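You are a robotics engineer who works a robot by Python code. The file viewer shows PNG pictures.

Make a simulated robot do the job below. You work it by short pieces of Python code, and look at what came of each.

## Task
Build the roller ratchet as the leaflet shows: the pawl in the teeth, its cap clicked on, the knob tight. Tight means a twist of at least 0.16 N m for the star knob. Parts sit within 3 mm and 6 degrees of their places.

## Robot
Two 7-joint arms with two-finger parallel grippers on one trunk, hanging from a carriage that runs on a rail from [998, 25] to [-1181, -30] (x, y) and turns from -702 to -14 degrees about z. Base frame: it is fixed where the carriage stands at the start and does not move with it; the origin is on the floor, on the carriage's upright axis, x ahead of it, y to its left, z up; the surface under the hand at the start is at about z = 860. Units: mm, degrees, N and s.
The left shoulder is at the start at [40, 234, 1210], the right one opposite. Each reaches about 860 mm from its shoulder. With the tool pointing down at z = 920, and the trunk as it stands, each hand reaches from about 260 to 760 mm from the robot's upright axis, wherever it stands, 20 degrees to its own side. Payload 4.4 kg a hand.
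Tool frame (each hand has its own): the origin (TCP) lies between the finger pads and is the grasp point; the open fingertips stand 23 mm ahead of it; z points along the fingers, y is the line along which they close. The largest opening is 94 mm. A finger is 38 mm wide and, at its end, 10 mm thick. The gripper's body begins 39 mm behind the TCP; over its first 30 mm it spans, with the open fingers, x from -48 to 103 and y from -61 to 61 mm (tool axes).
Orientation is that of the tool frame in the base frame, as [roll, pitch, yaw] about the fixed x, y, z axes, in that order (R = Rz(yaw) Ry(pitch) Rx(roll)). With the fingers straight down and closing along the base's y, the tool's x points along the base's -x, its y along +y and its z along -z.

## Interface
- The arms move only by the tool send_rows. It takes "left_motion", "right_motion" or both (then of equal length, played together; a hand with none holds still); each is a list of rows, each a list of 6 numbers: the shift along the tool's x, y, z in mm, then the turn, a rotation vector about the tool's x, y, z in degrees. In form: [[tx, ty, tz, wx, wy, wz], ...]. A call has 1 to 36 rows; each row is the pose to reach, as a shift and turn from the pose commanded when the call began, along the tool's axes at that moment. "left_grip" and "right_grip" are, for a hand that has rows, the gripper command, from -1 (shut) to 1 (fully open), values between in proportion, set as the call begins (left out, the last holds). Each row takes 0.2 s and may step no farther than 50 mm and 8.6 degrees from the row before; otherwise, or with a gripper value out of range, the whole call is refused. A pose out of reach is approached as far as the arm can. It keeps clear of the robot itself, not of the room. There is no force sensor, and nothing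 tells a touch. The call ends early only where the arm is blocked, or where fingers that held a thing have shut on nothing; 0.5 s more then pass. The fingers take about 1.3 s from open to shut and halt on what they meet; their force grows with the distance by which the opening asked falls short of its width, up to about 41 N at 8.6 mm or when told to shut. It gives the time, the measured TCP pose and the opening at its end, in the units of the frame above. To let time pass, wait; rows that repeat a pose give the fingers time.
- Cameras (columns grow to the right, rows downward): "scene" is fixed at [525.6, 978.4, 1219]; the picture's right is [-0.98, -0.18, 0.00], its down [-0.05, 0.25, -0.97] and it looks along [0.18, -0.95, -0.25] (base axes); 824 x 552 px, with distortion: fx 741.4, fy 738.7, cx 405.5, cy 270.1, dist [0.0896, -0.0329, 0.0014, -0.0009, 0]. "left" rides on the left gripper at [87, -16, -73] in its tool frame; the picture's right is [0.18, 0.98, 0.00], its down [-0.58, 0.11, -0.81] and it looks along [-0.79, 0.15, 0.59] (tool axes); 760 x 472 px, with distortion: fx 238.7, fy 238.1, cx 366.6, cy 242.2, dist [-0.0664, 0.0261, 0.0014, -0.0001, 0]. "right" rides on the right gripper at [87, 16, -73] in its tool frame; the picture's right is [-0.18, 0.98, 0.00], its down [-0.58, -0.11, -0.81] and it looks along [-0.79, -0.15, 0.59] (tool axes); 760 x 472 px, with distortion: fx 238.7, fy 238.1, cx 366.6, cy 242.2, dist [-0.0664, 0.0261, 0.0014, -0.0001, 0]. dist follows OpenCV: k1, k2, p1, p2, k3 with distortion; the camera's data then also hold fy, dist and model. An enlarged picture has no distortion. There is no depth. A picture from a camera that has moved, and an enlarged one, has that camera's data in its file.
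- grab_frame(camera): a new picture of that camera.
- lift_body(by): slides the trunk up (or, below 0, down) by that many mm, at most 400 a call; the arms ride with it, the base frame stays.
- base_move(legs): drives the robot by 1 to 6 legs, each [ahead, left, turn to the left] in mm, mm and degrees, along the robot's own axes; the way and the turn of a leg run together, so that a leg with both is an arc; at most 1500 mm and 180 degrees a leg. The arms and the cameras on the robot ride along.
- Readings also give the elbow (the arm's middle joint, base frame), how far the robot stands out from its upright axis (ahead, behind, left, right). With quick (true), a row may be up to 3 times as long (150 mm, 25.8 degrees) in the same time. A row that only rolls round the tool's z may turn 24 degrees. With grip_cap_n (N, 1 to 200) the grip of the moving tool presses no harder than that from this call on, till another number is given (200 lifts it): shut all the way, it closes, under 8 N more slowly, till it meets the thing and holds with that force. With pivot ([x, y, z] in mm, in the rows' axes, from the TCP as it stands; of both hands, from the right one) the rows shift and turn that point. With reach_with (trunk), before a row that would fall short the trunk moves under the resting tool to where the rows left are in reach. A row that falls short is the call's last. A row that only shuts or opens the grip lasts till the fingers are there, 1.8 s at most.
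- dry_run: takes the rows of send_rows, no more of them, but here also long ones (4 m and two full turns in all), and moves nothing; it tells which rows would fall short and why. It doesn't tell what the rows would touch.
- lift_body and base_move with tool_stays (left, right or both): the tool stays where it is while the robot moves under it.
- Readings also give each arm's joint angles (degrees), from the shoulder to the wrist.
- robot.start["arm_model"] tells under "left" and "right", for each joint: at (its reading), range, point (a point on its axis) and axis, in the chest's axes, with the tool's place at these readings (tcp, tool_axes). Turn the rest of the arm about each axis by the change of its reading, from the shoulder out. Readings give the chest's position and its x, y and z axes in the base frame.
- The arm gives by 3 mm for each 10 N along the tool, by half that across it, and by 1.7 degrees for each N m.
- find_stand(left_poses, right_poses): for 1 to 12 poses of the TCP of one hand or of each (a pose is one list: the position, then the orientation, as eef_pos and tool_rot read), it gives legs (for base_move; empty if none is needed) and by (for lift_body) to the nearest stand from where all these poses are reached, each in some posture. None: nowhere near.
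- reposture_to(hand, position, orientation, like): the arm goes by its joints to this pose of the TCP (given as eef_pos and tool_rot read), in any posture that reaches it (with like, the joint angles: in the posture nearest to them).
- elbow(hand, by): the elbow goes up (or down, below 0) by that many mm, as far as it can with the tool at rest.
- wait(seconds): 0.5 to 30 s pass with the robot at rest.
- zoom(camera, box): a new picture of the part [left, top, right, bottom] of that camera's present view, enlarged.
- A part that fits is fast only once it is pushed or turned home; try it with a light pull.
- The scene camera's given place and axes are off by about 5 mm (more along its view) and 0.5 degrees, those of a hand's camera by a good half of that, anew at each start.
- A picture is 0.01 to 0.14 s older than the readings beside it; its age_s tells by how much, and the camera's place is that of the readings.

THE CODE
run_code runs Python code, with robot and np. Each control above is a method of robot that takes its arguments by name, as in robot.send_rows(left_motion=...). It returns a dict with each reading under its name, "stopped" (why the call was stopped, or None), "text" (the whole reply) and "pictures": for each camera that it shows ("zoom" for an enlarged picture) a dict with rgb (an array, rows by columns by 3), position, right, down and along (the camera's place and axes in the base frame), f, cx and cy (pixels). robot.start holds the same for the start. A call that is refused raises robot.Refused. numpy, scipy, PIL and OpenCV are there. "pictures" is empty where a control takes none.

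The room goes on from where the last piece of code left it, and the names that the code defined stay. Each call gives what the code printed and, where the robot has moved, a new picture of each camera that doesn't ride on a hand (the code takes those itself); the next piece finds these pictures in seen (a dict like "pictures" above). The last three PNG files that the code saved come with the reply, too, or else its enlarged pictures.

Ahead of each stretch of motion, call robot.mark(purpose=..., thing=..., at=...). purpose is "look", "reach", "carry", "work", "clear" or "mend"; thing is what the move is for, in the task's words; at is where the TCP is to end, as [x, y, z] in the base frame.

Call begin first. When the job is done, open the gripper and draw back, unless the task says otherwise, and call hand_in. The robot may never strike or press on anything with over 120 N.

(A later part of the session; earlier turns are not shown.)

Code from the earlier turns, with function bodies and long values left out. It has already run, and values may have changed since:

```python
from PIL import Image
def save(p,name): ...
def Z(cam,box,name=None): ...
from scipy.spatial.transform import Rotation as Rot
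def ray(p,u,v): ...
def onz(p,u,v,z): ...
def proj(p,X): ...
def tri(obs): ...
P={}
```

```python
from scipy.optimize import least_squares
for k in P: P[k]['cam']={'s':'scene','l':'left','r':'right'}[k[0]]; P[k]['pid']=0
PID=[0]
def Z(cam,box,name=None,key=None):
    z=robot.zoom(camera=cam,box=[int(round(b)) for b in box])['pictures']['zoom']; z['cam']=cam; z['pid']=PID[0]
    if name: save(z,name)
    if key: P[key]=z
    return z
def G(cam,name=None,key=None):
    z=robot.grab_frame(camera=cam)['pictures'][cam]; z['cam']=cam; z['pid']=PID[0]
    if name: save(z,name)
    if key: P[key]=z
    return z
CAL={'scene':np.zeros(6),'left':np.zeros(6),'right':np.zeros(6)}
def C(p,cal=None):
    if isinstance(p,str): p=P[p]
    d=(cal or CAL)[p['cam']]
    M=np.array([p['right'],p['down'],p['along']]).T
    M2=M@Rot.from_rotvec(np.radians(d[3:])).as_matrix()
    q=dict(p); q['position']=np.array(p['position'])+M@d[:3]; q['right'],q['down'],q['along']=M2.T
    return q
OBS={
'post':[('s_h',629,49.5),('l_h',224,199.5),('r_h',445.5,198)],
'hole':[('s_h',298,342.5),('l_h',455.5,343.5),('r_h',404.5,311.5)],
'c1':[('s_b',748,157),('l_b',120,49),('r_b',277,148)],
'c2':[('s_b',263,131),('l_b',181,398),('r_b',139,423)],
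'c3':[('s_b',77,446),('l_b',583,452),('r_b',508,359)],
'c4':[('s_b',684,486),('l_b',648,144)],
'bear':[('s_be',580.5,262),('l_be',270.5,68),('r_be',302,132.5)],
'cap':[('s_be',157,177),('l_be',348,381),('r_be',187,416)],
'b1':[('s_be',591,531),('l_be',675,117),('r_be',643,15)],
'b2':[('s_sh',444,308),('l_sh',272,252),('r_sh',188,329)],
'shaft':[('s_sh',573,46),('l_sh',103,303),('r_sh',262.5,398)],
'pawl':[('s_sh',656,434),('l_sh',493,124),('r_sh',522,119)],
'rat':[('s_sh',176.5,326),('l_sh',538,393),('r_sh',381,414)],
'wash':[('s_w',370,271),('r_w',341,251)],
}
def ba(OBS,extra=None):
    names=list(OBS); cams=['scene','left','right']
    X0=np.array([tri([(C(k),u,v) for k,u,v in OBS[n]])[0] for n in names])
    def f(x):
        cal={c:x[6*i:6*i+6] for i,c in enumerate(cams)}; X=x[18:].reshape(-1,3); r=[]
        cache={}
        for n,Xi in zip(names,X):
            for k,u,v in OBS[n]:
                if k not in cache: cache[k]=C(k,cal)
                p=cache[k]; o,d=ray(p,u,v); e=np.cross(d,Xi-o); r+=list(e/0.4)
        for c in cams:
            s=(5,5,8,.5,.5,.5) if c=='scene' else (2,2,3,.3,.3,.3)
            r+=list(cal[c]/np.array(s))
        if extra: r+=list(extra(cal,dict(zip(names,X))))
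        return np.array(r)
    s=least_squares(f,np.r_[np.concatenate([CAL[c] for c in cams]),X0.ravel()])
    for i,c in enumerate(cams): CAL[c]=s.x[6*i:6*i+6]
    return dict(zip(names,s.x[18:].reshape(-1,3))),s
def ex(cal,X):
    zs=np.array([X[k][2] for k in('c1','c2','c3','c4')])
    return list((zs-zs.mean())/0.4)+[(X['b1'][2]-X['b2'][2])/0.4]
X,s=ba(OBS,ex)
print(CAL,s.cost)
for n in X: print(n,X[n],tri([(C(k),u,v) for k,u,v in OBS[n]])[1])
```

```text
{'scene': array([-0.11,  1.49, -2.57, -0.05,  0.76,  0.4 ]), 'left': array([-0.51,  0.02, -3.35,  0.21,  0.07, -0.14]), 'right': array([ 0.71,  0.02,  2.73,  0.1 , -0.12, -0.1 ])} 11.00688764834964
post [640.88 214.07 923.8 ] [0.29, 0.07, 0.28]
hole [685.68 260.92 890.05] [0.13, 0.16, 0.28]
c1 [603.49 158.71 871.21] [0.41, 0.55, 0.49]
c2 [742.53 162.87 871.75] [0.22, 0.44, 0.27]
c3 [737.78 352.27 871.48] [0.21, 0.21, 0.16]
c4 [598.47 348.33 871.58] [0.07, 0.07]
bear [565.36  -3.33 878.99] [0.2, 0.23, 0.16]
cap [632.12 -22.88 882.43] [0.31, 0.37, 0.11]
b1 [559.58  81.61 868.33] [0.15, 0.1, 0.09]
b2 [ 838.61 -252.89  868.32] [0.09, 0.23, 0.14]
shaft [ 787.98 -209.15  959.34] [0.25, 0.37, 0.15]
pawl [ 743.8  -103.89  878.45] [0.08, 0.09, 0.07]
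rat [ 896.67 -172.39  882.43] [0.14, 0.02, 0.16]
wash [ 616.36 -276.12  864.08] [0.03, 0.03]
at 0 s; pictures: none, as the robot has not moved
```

```python
def hz(p,u,v,xy):
    # height where the ray passes the vertical line at xy; also sideways miss
    o,d=ray(p,u,v); t=np.dot(np.array(xy)-o[:2],d[:2])/np.dot(d[:2],d[:2]); Q=o+t*d
    n=np.array([-d[1],d[0]])/np.linalg.norm(d[:2])
    return round(Q[2],2), round(float(np.dot(Q[:2]-np.array(xy),n)),2)
h=X['hole'][:2]; s_=C('s_h')
print('housing L,R',hz(s_,142,332,h),hz(s_,453,327,h),'pocket',hz(s_,187,328,h),hz(s_,409,326,h),'hole',hz(s_,252,343,h),hz(s_,344,343,h))
q=X['post'][:2]
print('pin',hz(s_,604,56,q),hz(s_,655,56,q),'shoulder',hz(s_,574,162,q),hz(s_,685,163,q))
b=X['bear'][:2]; s_=C('s_be')
print('bear',hz(s_,475,260,b),hz(s_,688,266,b),hz(s_,474,318,b),hz(s_,686,324,b))
c=X['cap'][:2]
print('cap',hz(s_,100,188,c),hz(s_,216,188,c),hz(s_,100,259,c),hz(s_,215,260,c))
s_=C('s_sh'); c=X['shaft'][:2]
print('shaft',[hz(s_,u,v,c) for u,v in[(560,60),(587,60),(574,98),(551,104),(599,101),(539,248),(616,249),(539,258),(508,260),(647,262),(510,355)]])
c=X['rat'][:2]
print('rat',[hz(s_,u,v,c) for u,v in[(126,328),(227,327),(128,368),(228,367),(39,377),(315,358)]])
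for k,pts in [('r_sh',[(363,412),(385,401),(400,417),(377,427)]),('s_sh',[(150,321),(197,319),(203,331),(155,333)])]:
    Q=np.array([onz(C(k),u,v,882.4) for u,v in pts]); D=np.roll(Q,-1,0)-Q
    print(np.linalg.norm(D,axis=1),np.degrees(np.arctan2(D[:,1],D[:,0])))
AM=robot.start['arm_model']
def fk(side,q,full=False):
    m=AM[side]; T=np.eye(4); pts=[]
    for i in range(7):
        a=np.array(m['axis'][i]);a=a/np.linalg.norm(a);p=np.array(m['point'][i])
        pts.append((T@np.r_[p,1])[:3])
        Rm=Rot.from_rotvec(a*np.radians(q[i]-m['at'][i])).as_matrix()
        A=np.eye(4);A[:3,:3]=Rm;A[:3,3]=p-Rm@p; T=T@A
    pos=(T@np.r_[m['tcp'],1])[:3]; Rm=T[:3,:3]@np.array(m['tool_axes']).T
    return (pos,Rm,pts) if full else (pos,Rm)
def Rrpy(r): return Rot.from_euler('xyz',r,degrees=True).as_matrix()
def ik(side,pos,Rm,base,q0=None,chz=1210):
    Rb=Rot.from_euler('z',base[2],degrees=True).as_matrix(); o=np.array([base[0],base[1],chz])
    pl=Rb.T@(np.array(pos)-o); Rl=Rb.T@Rm; q0=np.array(AM[side]['at'] if q0 is None else q0)
    def f(q):
        p,r,pts=fk(side,q,True)
        return np.r_[p-pl,300*Rot.from_matrix(r@Rl.T).as_rotvec(),0.02*(pts[3][2]-0),0.001*(q-q0)]
    s=least_squares(f,q0); p,r,pts=fk(side,s.x,True)
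    return s.x,np.linalg.norm(p-pl),Rb@pts[3]+o
for base in [(200,5,20),(230,5,20),(200,5,25)]:
    print(base)
    for n in ['hole','post','bear','cap','shaft','pawl','rat','wash']:
        q,e,el=ik('right',X[n]+[0,0,20],Rrpy([180,0,180]),base); print(' ',n,q.round(0),round(e,1),el.round(0))
```

```text
housing L,R (np.float64(892.67), 24.1) (np.float64(892.32), -24.25) pocket (np.float64(893.0), 17.11) (np.float64(892.49), -17.4) hole (np.float64(890.08), 7.07) (np.float64(889.73), -7.25)
pin (np.float64(922.58), 3.76) (np.float64(922.62), -4.48) shoulder (np.float64(904.27), 8.61) (np.float64(904.2), -9.41)
bear (np.float64(878.57), 16.09) (np.float64(878.95), -16.08) (np.float64(869.22), 16.01) (np.float64(869.63), -16.08)
cap (np.float64(880.49), 9.2) (np.float64(880.82), -8.92) (np.float64(868.76), 9.08) (np.float64(868.94), -8.94)
shaft [(np.float64(955.58), 3.76), (np.float64(955.48), -3.91), (np.float64(944.45), -0.05), (np.float64(942.8), 6.52), (np.float64(943.49), -7.16), (np.float64(900.45), 10.64), (np.float64(899.82), -11.48), (np.float64(897.48), 10.69), (np.float64(897.08), 19.6), (np.float64(895.87), -20.35), (np.float64(868.67), 19.54)]
rat [(np.float64(882.38), 14.15), (np.float64(881.46), -14.34), (np.float64(870.54), 14.06), (np.float64(869.59), -14.22), (np.float64(869.3), 39.15), (np.float64(871.5), -39.01)]
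[12.56 14.12 12.75 13.37] [ 118.56   24.24  -64.87 -156.69]
[13.33 13.13 13.49 13.05] [-161.7   114.38   18.02  -66.25]
(200, 5, 20)
  hole [  92.   -2. -119.   71.  -77.   64.  -90.] 0.0 [ 654.  -34. 1210.]
  post [  92.    8. -109.   91.  -89.   71.  -77.] 0.0 [ 678.  -94. 1210.]
  bear [  93.   34. -124.  131. -110.   65.  -59.] 0.0 [ 688. -267. 1210.]
  cap [  93.   41. -121.  123. -105.   65.  -75.] 0.0 [ 677. -312. 1210.]
  shaft [  93.   68. -105.  105.  -92.   78. -123.] 0.0 [ 590. -460. 1210.]
  pawl [  94.   52. -120.  108.  -97.   63. -103.] 0.0 [ 649. -379. 1210.]
  rat [  93.   47. -122.   74.  -78.   62. -137.] 0.0 [ 663. -349. 1210.]
  wash [ 301.   95. -336.  131. -113.   62. -109.] 0.0 [ 496. -533. 1209.]
(230, 5, 20)
  hole [  92.   -2. -117.   77.  -81.   64.  -84.] 0.0 [ 685.  -36. 1210.]
  post [  92.    7. -109.   95.  -90.   71.  -72.] 0.0 [ 706.  -89. 1210.]
  bear [  93.   31. -125.  135. -113.   65.  -52.] 0.0 [ 720. -250. 1210.]
  cap [  93.   40. -122.  128. -108.   65.  -69.] 0.0 [ 709. -305. 1210.]
  shaft [  93.   71. -105.  112.  -94.   78. -119.] 0.0 [ 608. -473. 1210.]
  pawl [  94.   54. -121.  114. -100.   64.  -98.] 0.0 [ 675. -386. 1210.]
  rat [  94.   51. -121.   82.  -84.   63. -131.] 0.0 [ 683. -372. 1210.]
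  wash [ -37.   94.   -1.  136. -117.   62. -106.] 0.0 [ 513. -539. 1210.]
(200, 5, 25)
  hole [  92.    5. -117.   77.  -81.   64.  -86.] 0.0 [ 678.  -35. 1210.]
  post [  92.   14. -109.   96.  -90.   71.  -74.] 0.0 [ 698.  -91. 1210.]
  bear [  93.   39. -125.  134. -113.   65.  -56.] 0.0 [ 705. -259. 1210.]
  cap [  94.   48. -122.  127. -107.   65.  -72.] 0.0 [ 692. -310. 1210.]
  shaft [  94.   76. -106.  109.  -93.   78. -122.] 0.0 [ 594. -463. 1210.]
  pawl [  94.   60. -122.  112.  -99.   64. -101.] 0.0 [ 659. -382. 1210.]
  rat [  94.   56. -122.   79.  -82.   63. -134.] 0.0 [ 671. -359. 1210.]
  wash [  54.   95.  -91.  134. -115.   62. -110.] 0.0 [ 494. -531. 1210.]
at 0 s; pictures: none, as the robot has not moved
```

```python
Z('scene',[470,60,580,145],'z1.png','s_f0');Z('right',[190,175,320,290],'z2.png','r_f0a');Z('right',[430,140,560,260],'z3.png','r_f0b')
```

```text
at 0 s; pictures: z1.png, z2.png, z3.png
```

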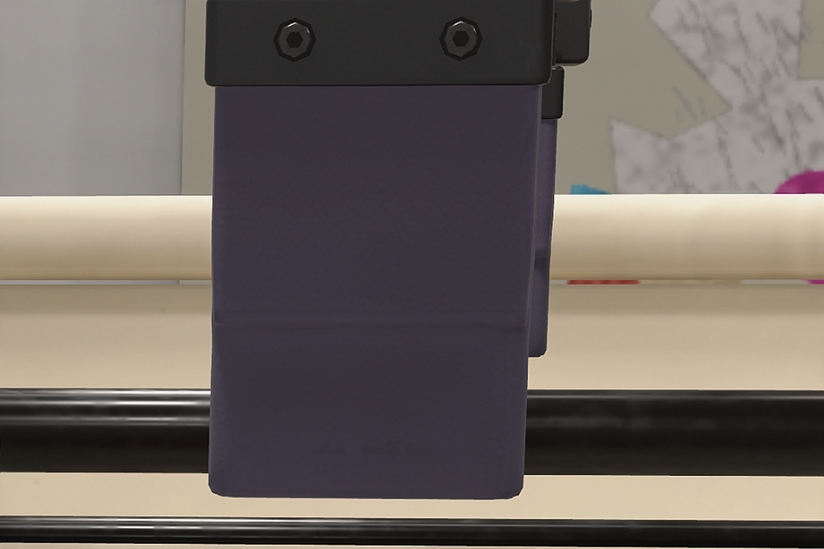

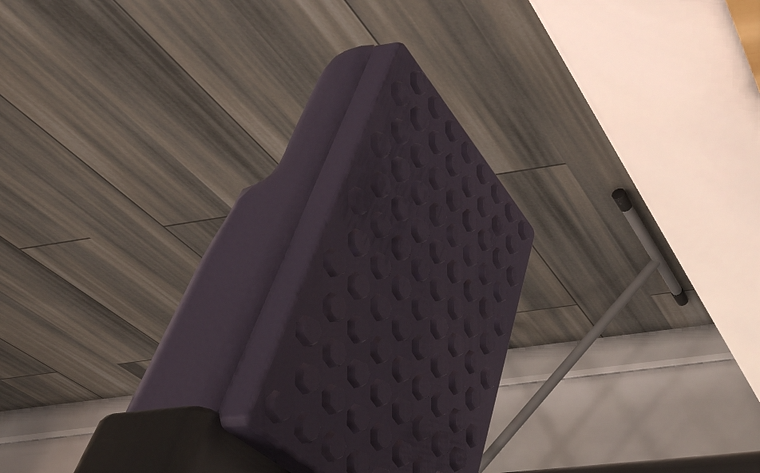

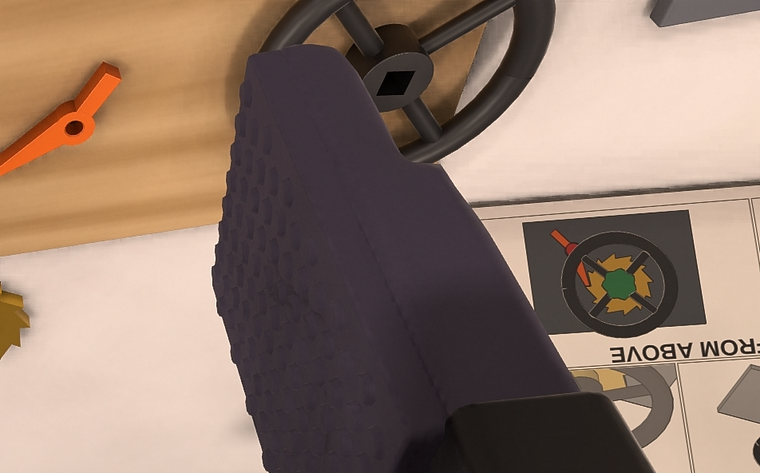

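```python
from scipy.spatial.transform import Slerp
from scipy.ndimage import gaussian_filter1d
from PIL import ImageDraw
ST={'last':robot.start}
CMD={'right':[np.array(robot.start['right_eef_pos']),Rrpy(robot.start['right_tool_rot'])],'left':[np.array(robot.start['left_eef_pos']),Rrpy(robot.start['left_tool_rot'])]}
def DOWN(yaw): return Rrpy([180,0,yaw])
def meas(side='right',r=None):
    r=r or ST['last']; return np.array(r[side+'_eef_pos']),Rrpy(r[side+'_tool_rot'])
def gw(w): return float(np.clip(w/94*2-1,-1,1))
def mkrows(poses,side='right'):
    p0,R0=CMD[side]
    return [[float(v) for v in np.r_[R0.T@(p-p0),np.degrees(Rot.from_matrix(R0.T@R).as_rotvec())]] for p,R in poses]
def path(wps,side='right',v=35,w=7,blend=0,acc=12):
    # wps: list of (pos,R or None[,v of the stretch leading there]); smooth rows with eased ends
    p,R=CMD[side]; ps=[p];Rs=[R];vs=[]
    for wp in wps:
        ps.append(np.array(wp[0],float)); Rs.append(Rs[-1] if wp[1] is None else wp[1]); vs.append(wp[2] if len(wp)>2 else v)
    S=[0]
    for i in range(len(vs)):
        rv=np.degrees(Rot.from_matrix(Rs[i].T@Rs[i+1]).as_rotvec())
        S.append(S[-1]+max(np.linalg.norm(ps[i+1]-ps[i]),np.linalg.norm(rv)/w*vs[i],1e-3))
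    S=np.array(S); n=4000; s=np.linspace(0,S[-1],n); ds=s[1]
    Pp=np.array([np.interp(s,S,[q[k] for q in ps]) for k in range(3)]).T
    if blend>0:
        m=min(int(4*blend/ds)+1,n-1)
        E=np.r_[2*Pp[0]-Pp[m:0:-1],Pp,2*Pp[-1]-Pp[-2:-m-2:-1]]
        Pp=gaussian_filter1d(E,blend/ds,axis=0,truncate=2.5)[m:-m]
    vv=np.array(vs,float)[np.clip(np.searchsorted(S,s,side='right')-1,0,len(vs)-1)]
    vv[0]=min(vv[0],acc/3);vv[-1]=min(vv[-1],acc/6)
    for i in range(1,n): vv[i]=min(vv[i],np.sqrt(vv[i-1]**2+2*acc*ds))
    for i in range(n-2,-1,-1): vv[i]=min(vv[i],np.sqrt(vv[i+1]**2+2*acc*ds))
    t=np.r_[0,np.cumsum(ds/(0.5*(vv[1:]+vv[:-1])))]; N=int(np.ceil(t[-1]-1e-6))
    ss=np.clip(np.interp(np.arange(1,N+1)*t[-1]/N,t,s),0,S[-1]); sl=Slerp(S,Rot.from_matrix(np.array(Rs)))
    return [(np.array([np.interp(x,s,Pp[:,k]) for k in range(3)]),sl(x).as_matrix()) for x in ss]
LOG=[]
def report(r,side='right'):
    p,R=meas(side,r); pc,Rc=CMD[side]
    print('t',r['clock'],'stop',r['stopped'],'pos',p,'rot',r[side+'_tool_rot'],'w',r[side+'_gripper_width'],'| cmd',pc,'err',p-pc,np.degrees(Rot.from_matrix(R@Rc.T).as_rotvec()),'q',r[side+'_joint angles'])
def send(poses,side='right',grip=None,**kw):
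    a={side+'_motion':mkrows(poses,side)}
    if grip is not None: a[side+'_grip']=grip
    r=robot.send_rows(**a,**kw); ST['last']=r; PID[0]+=1
    CMD[side]=[poses[-1][0].copy(),poses[-1][1].copy()]
    LOG.append((PID[0],side,CMD[side][0].copy(),CMD[side][1].copy(),r))
    report(r,side)
    if r['stopped']: print(r['text'])
    return r
def go(wps,side='right',grip=None,v=35,w=7,blend=0,acc=12,**kw):
    return send(path(wps,side,v,w,blend,acc),side,grip,**kw)
def grip(g,side='right',**kw): return send([tuple(CMD[side])],side,g,**kw)
def ZA(cam,Xc,half,name=None,key=None):
    # enlarged picture about a point, half = half-width in mm
    g=C(G(cam)); u,v=proj(g,Xc)[0]; H,W=g['rgb'].shape[:2]
    d=np.dot(np.array(Xc)-g['position'],g['along']); a=max(half*g['f']/d,W/16); b=a*H/W
    box=[max(0,u-a),max(0,v-b),min(W,u+a),min(H,v+b)]
    return Z(cam,box,name,key)
def campose(side='right'):
    g=G(side); p,R=meas(side); M=np.array([g['right'],g['down'],g['along']]).T
    return R.T@(g['position']-p),R.T@M
print(campose())
tgt=[565.4,-3.3,985]
robot.mark(purpose='reach',thing='bearing',at=[565.4,-3.3,896])
r=go([(tgt,DOWN(180))],grip=gw(52),v=40)
print(campose()); print(r['text'])
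G('right','z1.png','r1')
```

```text
(array([ 87.87,  14.8 , -74.35]), array([[-0.19, -0.58, -0.79],
       [ 0.98, -0.11, -0.15],
       [-0.  , -0.8 ,  0.59]]))
t 2.5 stop None pos [565.7  -3.  984.3] rot [180.0, 0.1, -179.9] w 51.6 | cmd [565.4  -3.3 985. ] err [ 0.3  0.3 -0.7] [ 0.  -0.1  0.1] q [82.7, 13.2, -89.2, 79.9, -96.9, 87.9, -113.2]
(array([ 86.94,  16.55, -74.45]), array([[-0.19, -0.58, -0.79],
       [ 0.98, -0.11, -0.15],
       [-0.  , -0.81,  0.59]]))
clock: 2.5
left_eef_pos: [542.2, 305.1, 1190.4]
left_tool_rot: [180.0, 0.0, 180.0]
left_gripper_width: 94.1
left_joint angles: [99.5, 50.2, -80.5, 93.5, -82.7, 106.3, -135.1]
left_elbow: [296.9, 503.0, 1259.3]
right_eef_pos: [565.7, -3.0, 984.3]
right_tool_rot: [180.0, 0.1, -179.9]
right_gripper_width: 51.6
right_joint angles: [82.7, 13.2, -89.2, 79.9, -96.9, 87.9, -113.2]
right_elbow: [406.4, -289.8, 1161.8]
right joints allow a turn about the tool's z of: [290.0, -50.0]
trunk travel left (down, up): [-587.0, 183.0]
robot x, y, heading: [-1.6, -3.5, -0.2]
stands out: [616.0, 94.0, 577.0, 356.0]
chest position: [-0.8, -0.3, 1209.5]
chest axes: [[1.0, 0.0, 0.0], [0.0, 1.0, 0.0], [0.0, 0.0, 1.0]]
at 2 s; pictures: scene, z1.png
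```

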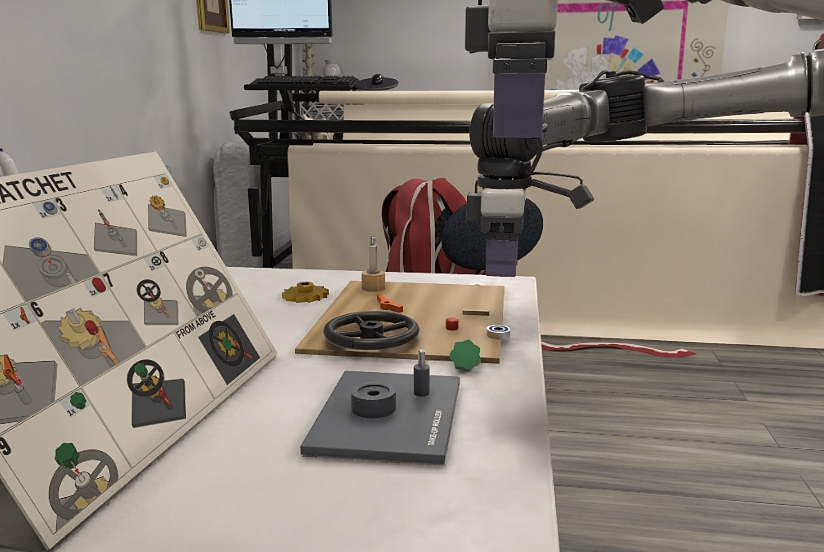

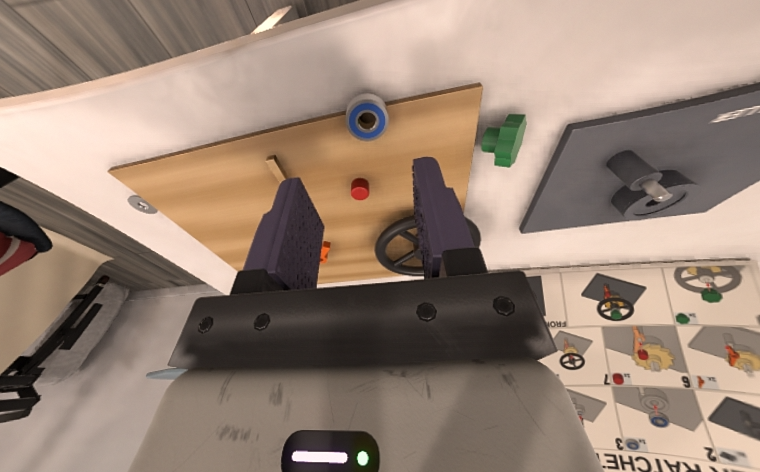

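```python
def fkw(r=None,side='right'):
    r=r or ST['last']; p,R=fk(side,r[side+'_joint angles']); Rb=Rot.from_euler('z',r['robot x, y, heading'][2],degrees=True).as_matrix()
    Rb=np.array(r['chest axes']).T
    return Rb@p+np.array(r['chest position']),Rb@R
print(fkw(robot.start)[0],P['r_h']['position'],fkw()[0],P['r1']['position'])
print(G('left')['position'],P['l_h']['position'])
for k in('r_h','r1'): print(repr(list(P[k]['right'])),list(P[k]['along']))
Z('right',[310,70,540,213],'z1.png','r1a');Z('right',[510,110,720,240],'z2.png','r1b');Z('right',[95,140,215,225],'z3.png','r1c')
```

```text
[ 533.82 -162.46 1185.05] [ 447.5 -146.8 1259.5] [564.81  -3.24 985.06] [ 478.6   13.4 1058.6]
[ 454.1  290.1 1265. ] [ 454.1  290.1 1265. ]
[np.float64(0.1855), np.float64(0.9827), np.float64(0.0004)] [np.float64(0.7914), np.float64(-0.1492), np.float64(-0.5929)]
[np.float64(0.1841), np.float64(0.9829), np.float64(0.0008)] [np.float64(0.7925), np.float64(-0.1479), np.float64(-0.5918)]
at 2 s; pictures: z1.png, z2.png, z3.png
```

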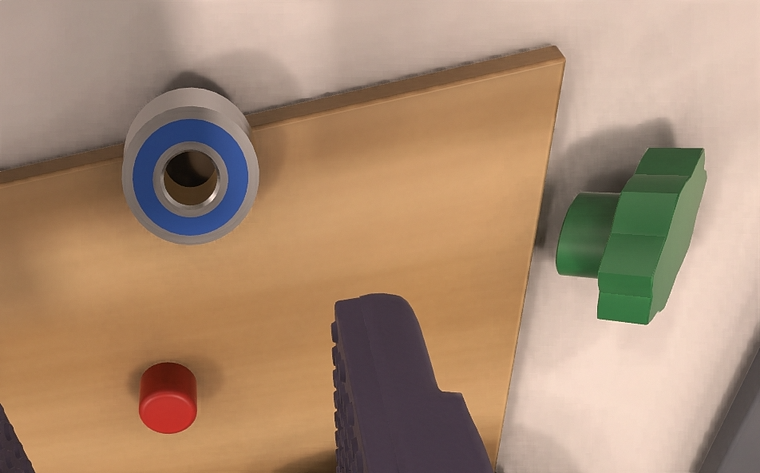

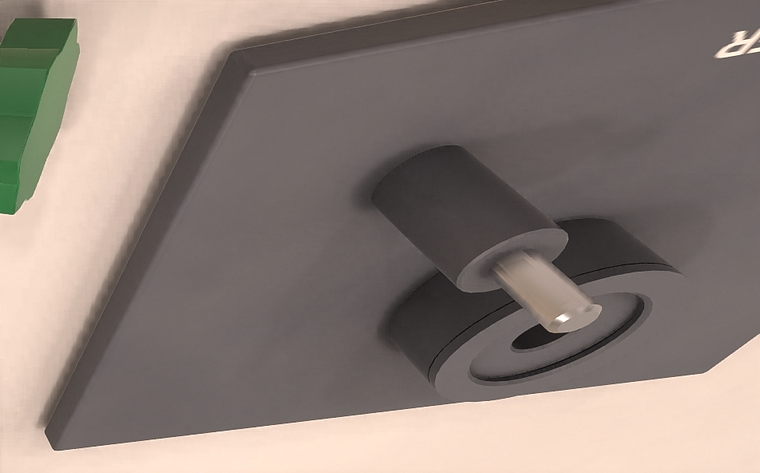

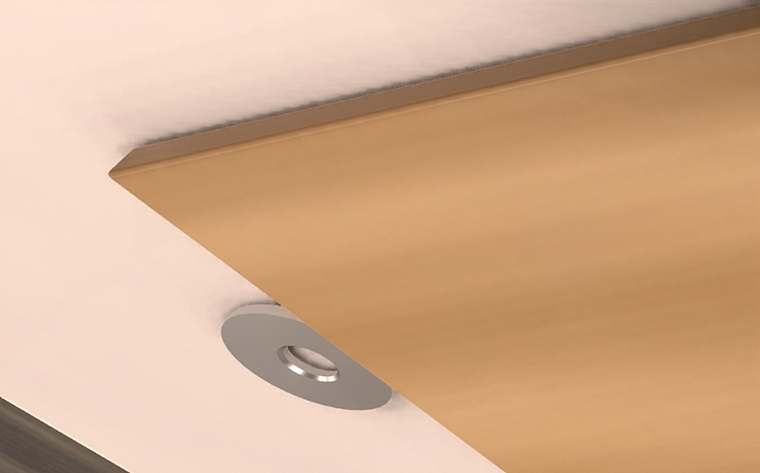

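```python
Z('scene',[450,225,560,345],'z1.png','s1a');Z('right',[465,108,545,172],'z2.png','r1k');Z('right',[265,85,455,240],'z3.png','r1f')
```

```text
at 2 s; pictures: z1.png, z2.png, z3.png
```

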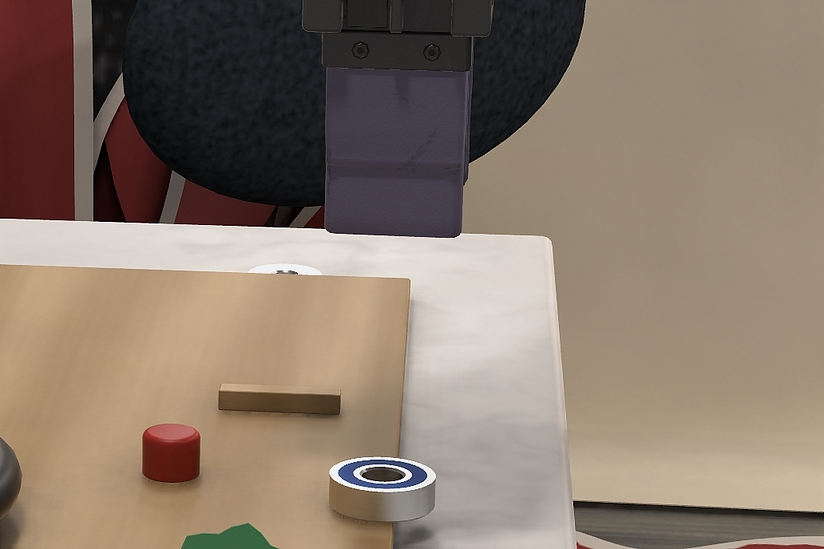

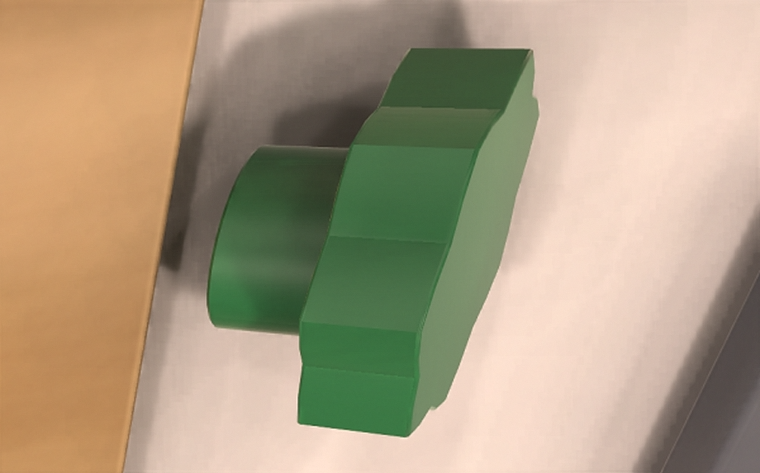

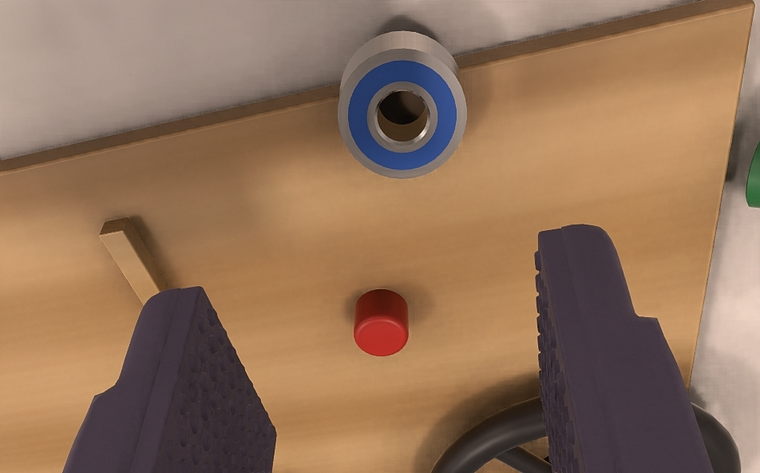

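```python
PN={}
def C(p,cal=None,pn=None):
    if isinstance(p,str): p=P[p]
    d=(cal or CAL)[p['cam']]
    if p['cam']=='right': d=d+(PN if pn is None else pn).get(p['pid'],0)
    M=np.array([p['right'],p['down'],p['along']]).T
    M2=M@Rot.from_rotvec(np.radians(d[3:])).as_matrix()
    q=dict(p); q['position']=np.array(p['position'])+M@d[:3]; q['right'],q['down'],q['along']=M2.T
    return q
def ba(OBS,extra=None):
    names=list(OBS); cams=['scene','left','right']
    pids=sorted({P[k]['pid'] for n in names for k,u,v in OBS[n] if P[k]['cam']=='right'}); m=18+6*len(pids)
    X0=np.array([tri([(C(k),u,v) for k,u,v in OBS[n]])[0] for n in names])
    def f(x):
        cal={c:x[6*i:6*i+6] for i,c in enumerate(cams)}; pn={c:x[18+6*i:24+6*i] for i,c in enumerate(pids)}; X=x[m:].reshape(-1,3); r=[]
        cache={}
        for n,Xi in zip(names,X):
            for k,u,v in OBS[n]:
                if k not in cache: cache[k]=C(k,cal,pn)
                p=cache[k]; o,d=ray(p,u,v); e=np.cross(d,Xi-o); r+=list(e/(0.6 if n in('c1','c2','c3','c4') else 0.25))
        for c in cams:
            s=(5,5,8,.5,.5,.5) if c=='scene' else (2,2,3,.3,.3,.3)
            r+=list(cal[c]/np.array(s))
        for c in pids: r+=list(pn[c]/np.array([.5,.5,.5,.07,.07,.07]))
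        if extra: r+=list(extra(cal,dict(zip(names,X))))
        return np.array(r)
    s=least_squares(f,np.r_[np.concatenate([CAL[c] for c in cams]),np.zeros(6*len(pids)),X0.ravel()])
    for i,c in enumerate(cams): CAL[c]=s.x[6*i:6*i+6]
    for i,c in enumerate(pids): PN[c]=s.x[18+6*i:24+6*i]
    return dict(zip(names,s.x[m:].reshape(-1,3))),s
OBS['bear']+=[('r1a',190.7,178.5)];OBS['cap']+=[('r1a',167,412)];OBS['b1']+=[('r1a',564,62)]
OBS['post']+=[('r1b',575,319.5)];OBS['c1']+=[('r1b',252,75)];OBS['c2']+=[('r1b',56,450)];OBS['c3']+=[('r1b',705,373)]
OBS['wash']+=[('r1c',309,363.5)]
def ex(cal,X):
    zs=np.array([X[k][2] for k in('c1','c2','c3','c4')])
    r=list((zs-zs.mean())/0.4)+[(X['b1'][2]-X['b2'][2])/0.3]
    # finger tip edges seen by the scene camera
    for k,u,v,Q in [('s1a',392.5,235.5,[565.2,-3.1+25.8+7,984.7-23]),('s_f0',366,498,[541.5,305+47+7,1191-23])]:
        o,d=ray(C(k,cal),u,v); r+=list(np.cross(d,np.array(Q)-o)/0.6)
    return r
X,s=ba(OBS,ex)
print(CAL,PN,s.cost,np.array(ex(CAL,X)))
for n in X: print(n,X[n],tri([(C(k),u,v) for k,u,v in OBS[n]])[1])
def overlay(k,polys,name,col=(0,255,0),pts=False):
    p=C(k); im=Image.fromarray(p['rgb'].astype(np.uint8)); d=ImageDraw.Draw(im)
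    for Q in polys:
        uv=proj(p,Q)
        if pts or len(uv)==1:
            for u,v in uv: d.ellipse([u-1,v-1,u+1,v+1],fill=col)
        else: d.line([tuple(x) for x in uv],fill=col,width=1)
    im.save(name)
def circ(c,r,n=72,R=np.eye(3)):
    a=np.linspace(0,2*np.pi,n+1); return np.array(c)+r*np.c_[np.cos(a),np.sin(a),0*a]@R.T
def fingers(p,R,w):
    return [p+np.array([[19,s*w/2,-20],[19,s*w/2,23],[-19,s*w/2,23],[-19,s*w/2,-20]])@R.T for s in(1,-1)]+[p+np.array([[19,s*w/2,23],[19,s*(w/2+10),23],[-19,s*(w/2+10),23],[-19,s*w/2,23]])@R.T for s in(1,-1)]
F=fingers(np.array([565.2,-3.1,984.7]),DOWN(180),51.6)+[circ(X['bear'],16)]
overlay('r1f',F,'z1.png');overlay('s1a',F,'z2.png')
```

```text
{'scene': array([-2.15,  2.06, -0.64, -0.08,  0.79,  0.52]), 'left': array([-0.27,  0.22, -1.43,  0.14,  0.06, -0.04]), 'right': array([ 0.15, -1.47,  4.68,  0.07,  0.02,  0.04])} {0: array([ 0.33,  0.3 ,  0.37, -0.04,  0.01, -0.  ]), 1: array([-0.32, -0.39, -0.24,  0.04, -0.01,  0.01])} 21.887689489007776 [-0.64  0.23  0.38  0.02 -0.36 -0.32 -0.09  0.29  0.64  0.03 -0.18]
post [642.52 214.9  922.95] [0.22, 0.21, 0.19, 0.23]
hole [687.31 261.78 889.61] [0.12, 0.08, 0.16]
c1 [605.24 159.94 870.96] [0.17, 0.32, 1.21, 1.0]
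c2 [744.   163.78 871.31] [0.21, 0.54, 0.27, 0.11]
c3 [739.37 353.11 871.37] [0.26, 0.32, 0.27, 0.17]
c4 [600.45 349.22 871.23] [0.1, 0.1]
bear [567.    -2.48 877.65] [0.25, 0.19, 0.1, 0.22]
cap [633.69 -22.1  881.2 ] [0.37, 0.3, 0.15, 0.16]
b1 [561.48  82.5  867.33] [0.18, 0.19, 0.25, 0.46]
b2 [ 839.52 -251.56  867.44] [0.09, 0.23, 0.15]
shaft [ 788.97 -208.22  958.21] [0.24, 0.32, 0.12]
pawl [ 745.12 -102.93  877.5 ] [0.05, 0.05, 0.06]
rat [ 897.5  -171.22  881.78] [0.16, 0.01, 0.15]
wash [ 617.83 -274.77  862.86] [0.09, 0.03, 0.12]
at 2 s; pictures: z1.png, z2.png
```

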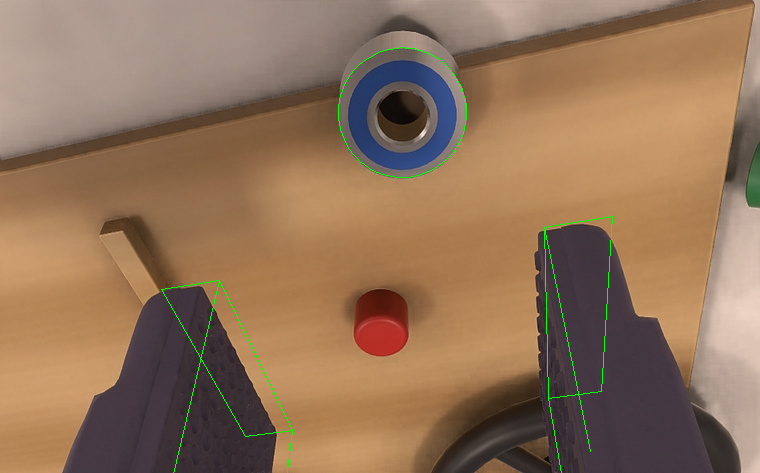

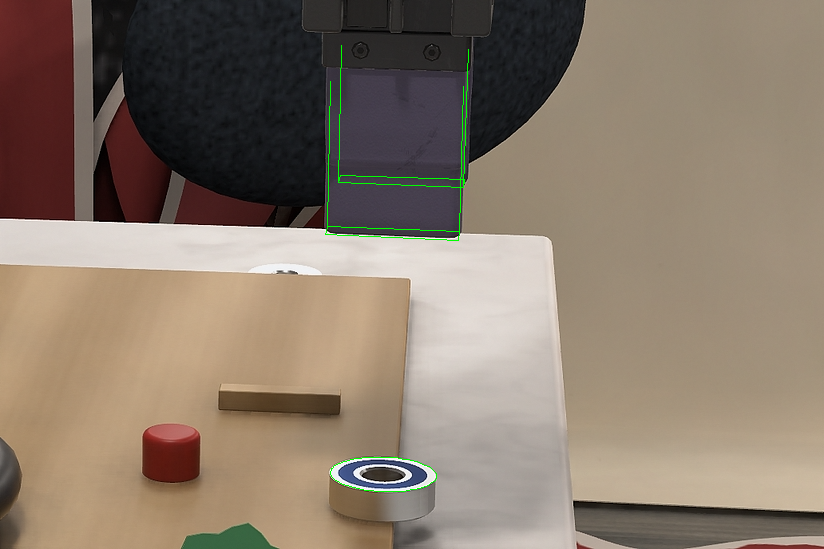

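```python
T1=np.array([565.2,-3.1,984.7]);T0=np.array([534.7,-162.0,1185.1])
FOBS=[('s1a',392.5,235.5,T1+[0,25.8+6,-22.7],0.5),('s_f0',366,498,np.array([541.5,305+47+6,1191-22.7]),0.8)]
for k,u,v,T,w,sx,sy in [('r1f',202,287,T1,51.6,1,-1),('r1f',276,430,T1,51.6,-1,-1),('r1f',540,232,T1,51.6,1,1),('r_f0a',402,43,T0,94,1,-1),('r_f0a',534,235,T0,94,-1,-1),('r_f0b',249,56,T0,94,1,1)]:
    FOBS.append((k,u,v,T+DOWN(180)@np.array([sx*18.7,sy*(w/2+0.8),22.5]),0.3))
def ex(cal,X):
    zs=np.array([X[k][2] for k in('c1','c2','c3','c4')])
    r=list((zs-zs.mean())/0.4)+[(X['b1'][2]-X['b2'][2])/0.3]
    for k,u,v,Q,sg in FOBS:
        o,d=ray(C(k,cal),u,v); r+=list(np.cross(d,np.array(Q)-o)/sg)
    return r
for i in range(2): X,s=ba(OBS,ex)
print(CAL,PN,s.cost,np.array(ex(CAL,X)))
for n in X: print(n,X[n],tri([(C(k),u,v) for k,u,v in OBS[n]])[1])
F=fingers(T1,DOWN(180),51.6)+[circ(X['bear'],16)]
overlay('r1f',F,'z1.png')
```

```text
{'scene': array([-0.89,  0.93,  0.05, -0.15,  0.72,  0.52]), 'left': array([-0.06, -0.24, -1.32,  0.07,  0.19, -0.04]), 'right': array([ 2.39, -2.82,  5.42, -0.06,  0.15,  0.06])} {0: array([ 0.44,  0.21,  0.43, -0.03, -0.  ,  0.  ]), 1: array([-0.6 ,  0.32, -0.72,  0.  , -0.03,  0.  ])} 35.44843330244845 [-0.79  0.23  0.51  0.06 -0.09 -1.46 -0.04 -0.07  0.34 -0.01  0.17 -0.11
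  0.69 -0.42 -0.49 -1.95  0.39 -1.58  0.31 -1.1   0.83  0.48  0.25  1.61
  1.2   0.94  0.24  0.9   0.47]
post [642.13 216.23 923.65] [0.18, 0.23, 0.17, 0.34]
hole [686.76 263.12 890.55] [0.09, 0.1, 0.15]
c1 [605.09 161.46 871.89] [0.2, 0.35, 1.15, 0.94]
c2 [743.41 165.62 872.29] [0.23, 0.52, 0.32, 0.04]
c3 [738.64 354.28 872.4 ] [0.25, 0.31, 0.32, 0.21]
c4 [600.05 350.14 872.22] [0.12, 0.12]
bear [567.19  -0.24 878.42] [0.2, 0.21, 0.04, 0.26]
cap [633.65 -19.66 881.95] [0.38, 0.27, 0.13, 0.2]
b1 [561.62  84.29 868.12] [0.26, 0.22, 0.21, 0.49]
b2 [ 839.06 -247.74  868.15] [0.11, 0.23, 0.12]
shaft [ 788.57 -204.8   958.53] [0.3, 0.31, 0.12]
pawl [744.79 -99.94 878.25] [0.07, 0.07, 0.09]
rat [ 896.77 -167.73  882.5 ] [0.19, 0.02, 0.2]
wash [ 618.18 -271.01  863.48] [0.1, 0.04, 0.12]
at 2 s; pictures: z1.png
```

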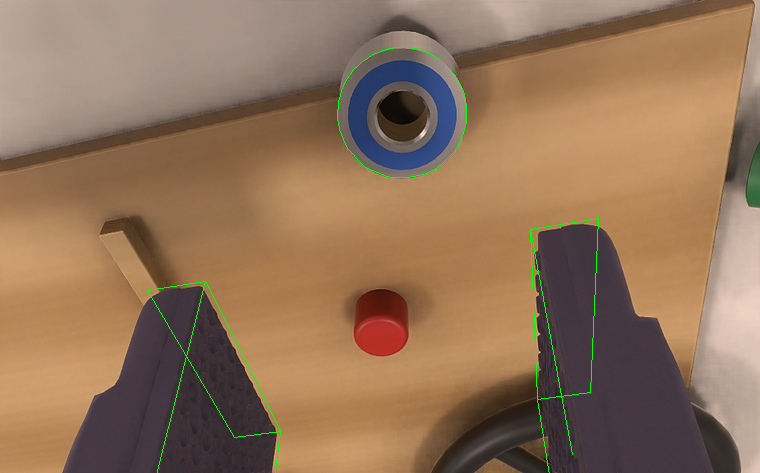

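```python
robot.mark(purpose='reach',thing='bearing',at=[567.3,-0.5,895.6])
r=go([([567.3,-0.5,895.6],None)],v=25)
print(fkw()[0])
ZA('right',[567.2,-0.4,878],45,'z1.png','r2');ZA('scene',[567.2,-0.4,880],60,'z2.png','s2')
print(P['r2']['position'])
overlay('r2',[circ(X['bear'],16)],'z1.png')
```

```text
t 4.2 stop None pos [568.2  -1.8 897.8] rot [180.0, 0.1, 180.0] w 51.6 | cmd [567.3  -0.5 895.6] err [ 0.9 -1.3  2.2] [-0.  -0.1  0. ] q [76.0, 11.2, -93.0, 74.2, -101.8, 80.9, -115.6]
[567.55  -1.43 897.64]
[480.2  15.9 972.5]
at 4 s; pictures: scene, z2.png, z1.png
```

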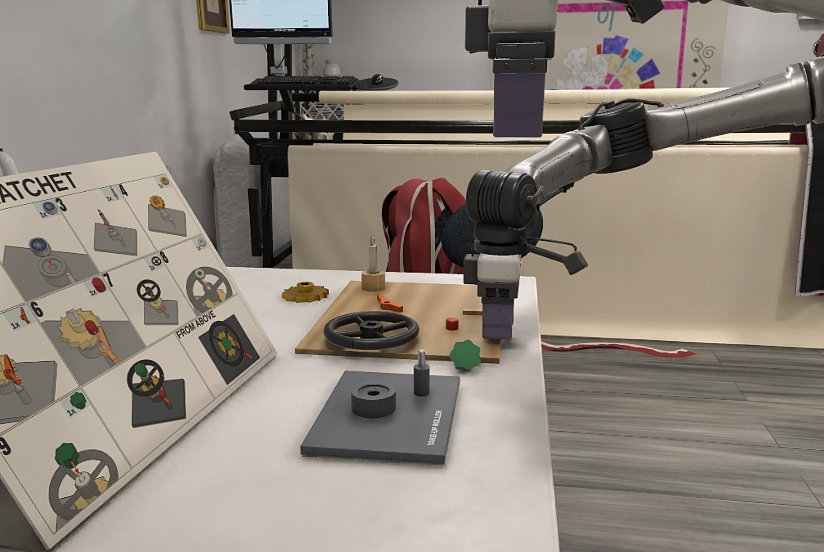

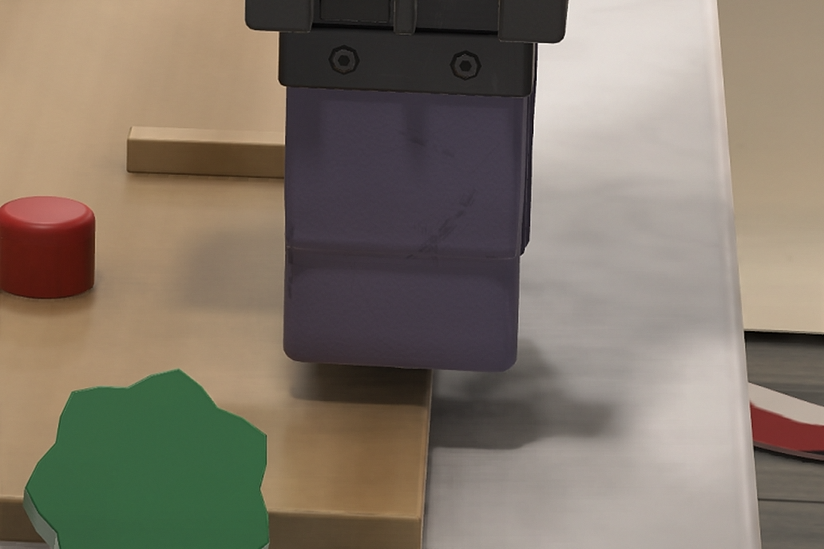

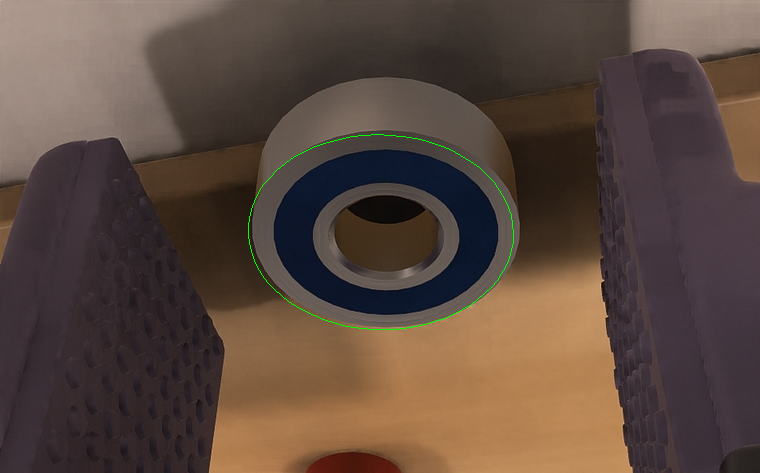

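```python
def est(side='right'):
    p,R=meas(side); pf,Rf=fkw(None,side); g=G(side)
    pc=np.array(g['position'])-R@np.array([87.5,16 if side=='right' else -16,-74.4])
    return (p+pf+pc)/3
r=go([([567.0,0.2,893.8],None)],v=5)
print(est())
r=grip(-1)
print(est())
ZA('right',[567.2,-0.4,878],35,'z1.png','r3');ZA('scene',[567.2,-0.4,880],60,'z2.png','s3')
overlay('r3',[circ(X['bear'],16)],'z1.png')
```

```text
t 4.7 stop None pos [566.8  -1.3 896.5] rot [180.0, 0.1, -179.9] w 51.6 | cmd [567.    0.2 893.8] err [-0.2 -1.5  2.7] [ 0.  -0.1  0.1] q [75.8, 11.3, -93.1, 74.5, -102.0, 80.7, -115.4]
[566.2   -1.17 896.  ]
t 5.7 stop None pos [566.8  -1.4 896.6] rot [180.0, 0.1, 180.0] w 30.7 | cmd [567.    0.2 893.8] err [-0.2 -1.6  2.8] [-0.  -0.1  0. ] q [75.8, 11.3, -93.1, 74.5, -102.0, 80.7, -115.4]
[566.19  -1.25 896.04]
at 6 s; pictures: scene, z2.png, z1.png
```

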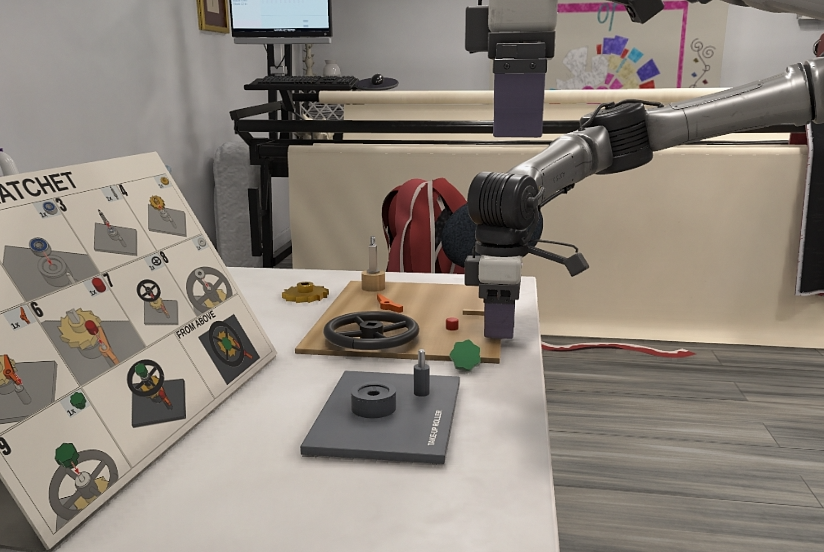

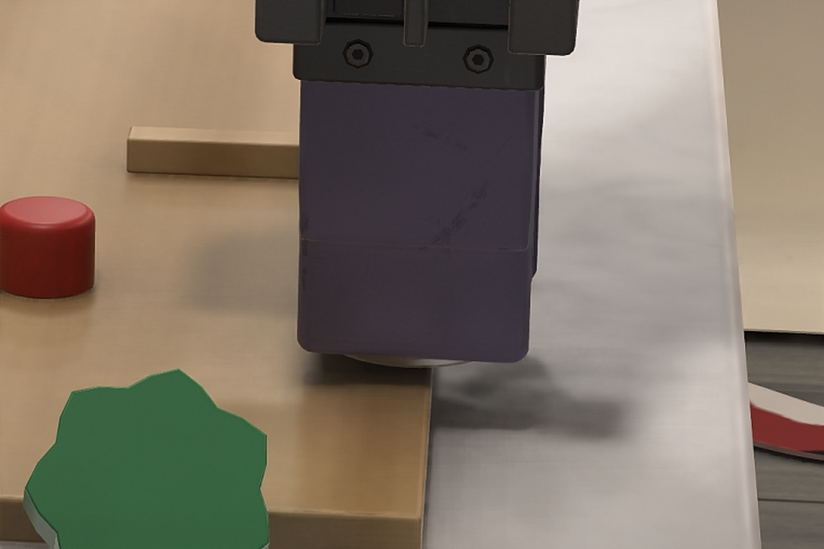

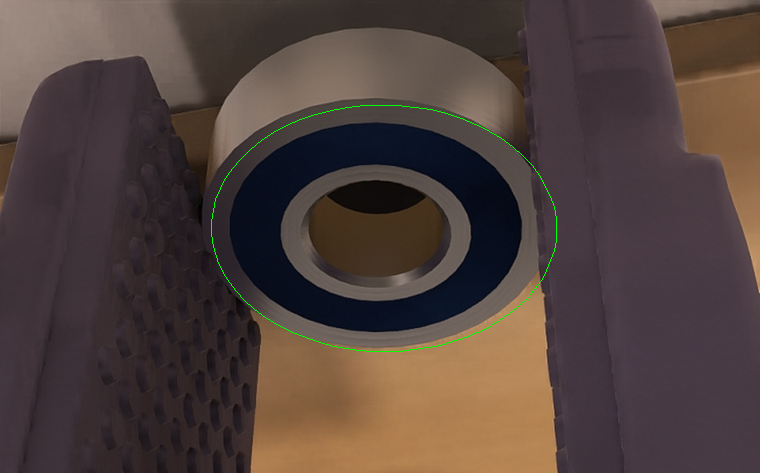

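```python
robot.mark(purpose='carry',thing='bearing',at=[686.8,263.1,918])
r=go([([567.0,0.2,970],None)],v=30)
print(est())
pb,Rb_=CMD['right']; b0=np.array(ST['last']['robot x, y, heading'])
r=robot.base_move(legs=[[180,5,0],[0,0,20]]); ST['last']=r; PID[0]+=1; print(r['text'])
print(est(),fkw()[0])
G('right','z1.png');G('left','z2.png')
```

```text
t 7.0 stop None pos [567.6  -1.5 969.6] rot [180.0, 0.1, 180.0] w 30.7 | cmd [567.    0.2 970. ] err [ 0.6 -1.7 -0.4] [-0.  -0.1  0. ] q [81.6, 12.6, -90.1, 78.7, -97.7, 86.5, -113.7]
[567.21  -1.58 969.28]
clock: 10.8
left_eef_pos: [598.0, 464.4, 1191.0]
left_tool_rot: [-180.0, 0.2, -161.5]
left_gripper_width: 94.1
left_joint angles: [99.5, 50.2, -80.5, 93.5, -82.7, 106.3, -135.1]
left_elbow: [301.4, 575.8, 1257.7]
right_eef_pos: [719.5, 183.7, 968.3]
right_tool_rot: [-180.0, 0.0, -161.7]
right_gripper_width: 0.1
right_joint angles: [81.7, 12.6, -90.0, 78.6, -97.6, 86.5, -113.8]
right_elbow: [657.3, -135.6, 1152.4]
trunk travel left (down, up): [-587.0, 183.0]
robot x, y, heading: [182.1, 5.0, 18.5]
stands out: [619.0, 94.0, 577.0, 352.0]
chest position: [180.3, 4.7, 1209.7]
chest axes: [[0.9485, 0.3169, 0.0], [-0.3169, 0.9485, 0.0], [0.0, 0.0, 1.0]]
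stopped in leg 2: the held thing left the tool; the commanded pose is now the measured one
[719.37 183.19 969.54] [719.03 184.1  970.73]
at 11 s; pictures: scene, z1.png, z2.png
```

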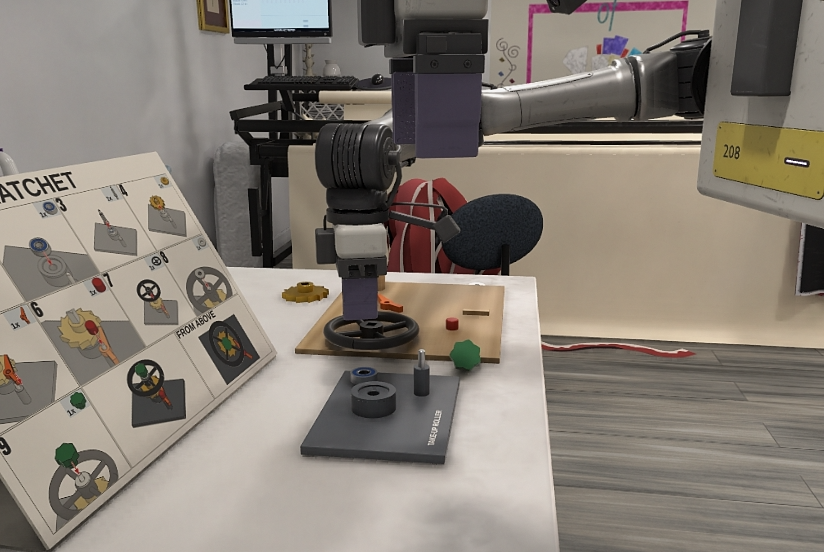

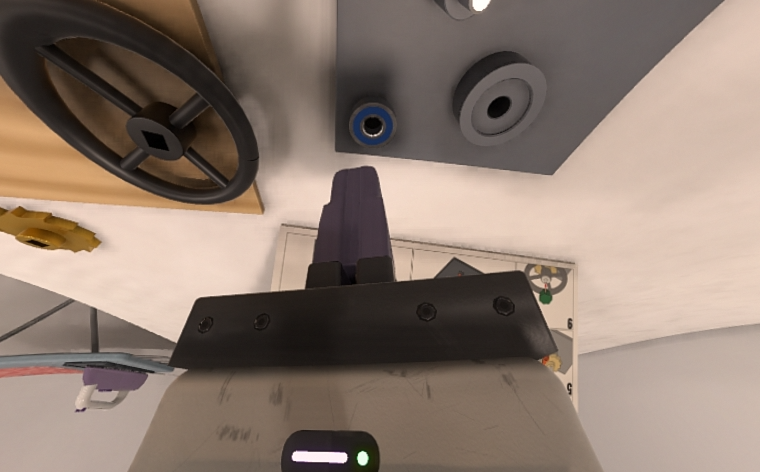

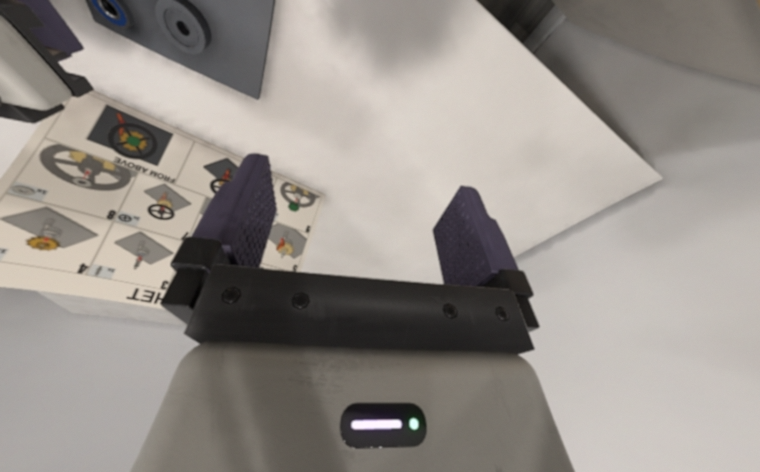

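```python
CMD['right']=[est(),meas()[1]]; CMD['left']=list(meas('left'))
Z('scene',[335,343,445,423],'z1.png','s4');Z('right',[325,30,565,185],'z2.png','r4');Z('right',[70,60,250,200],'z3.png','r4w')
overlay('r4',[circ(X['hole']+[0,0,2.7],24),circ(X['hole'],7.1),[X['c2']],[X['c3']]],'z2.png')
overlay('s4',[circ(X['hole']+[0,0,2.7],24),[X['post']]],'z1.png')
```

```text
at 11 s; pictures: z3.png, z2.png, z1.png
```

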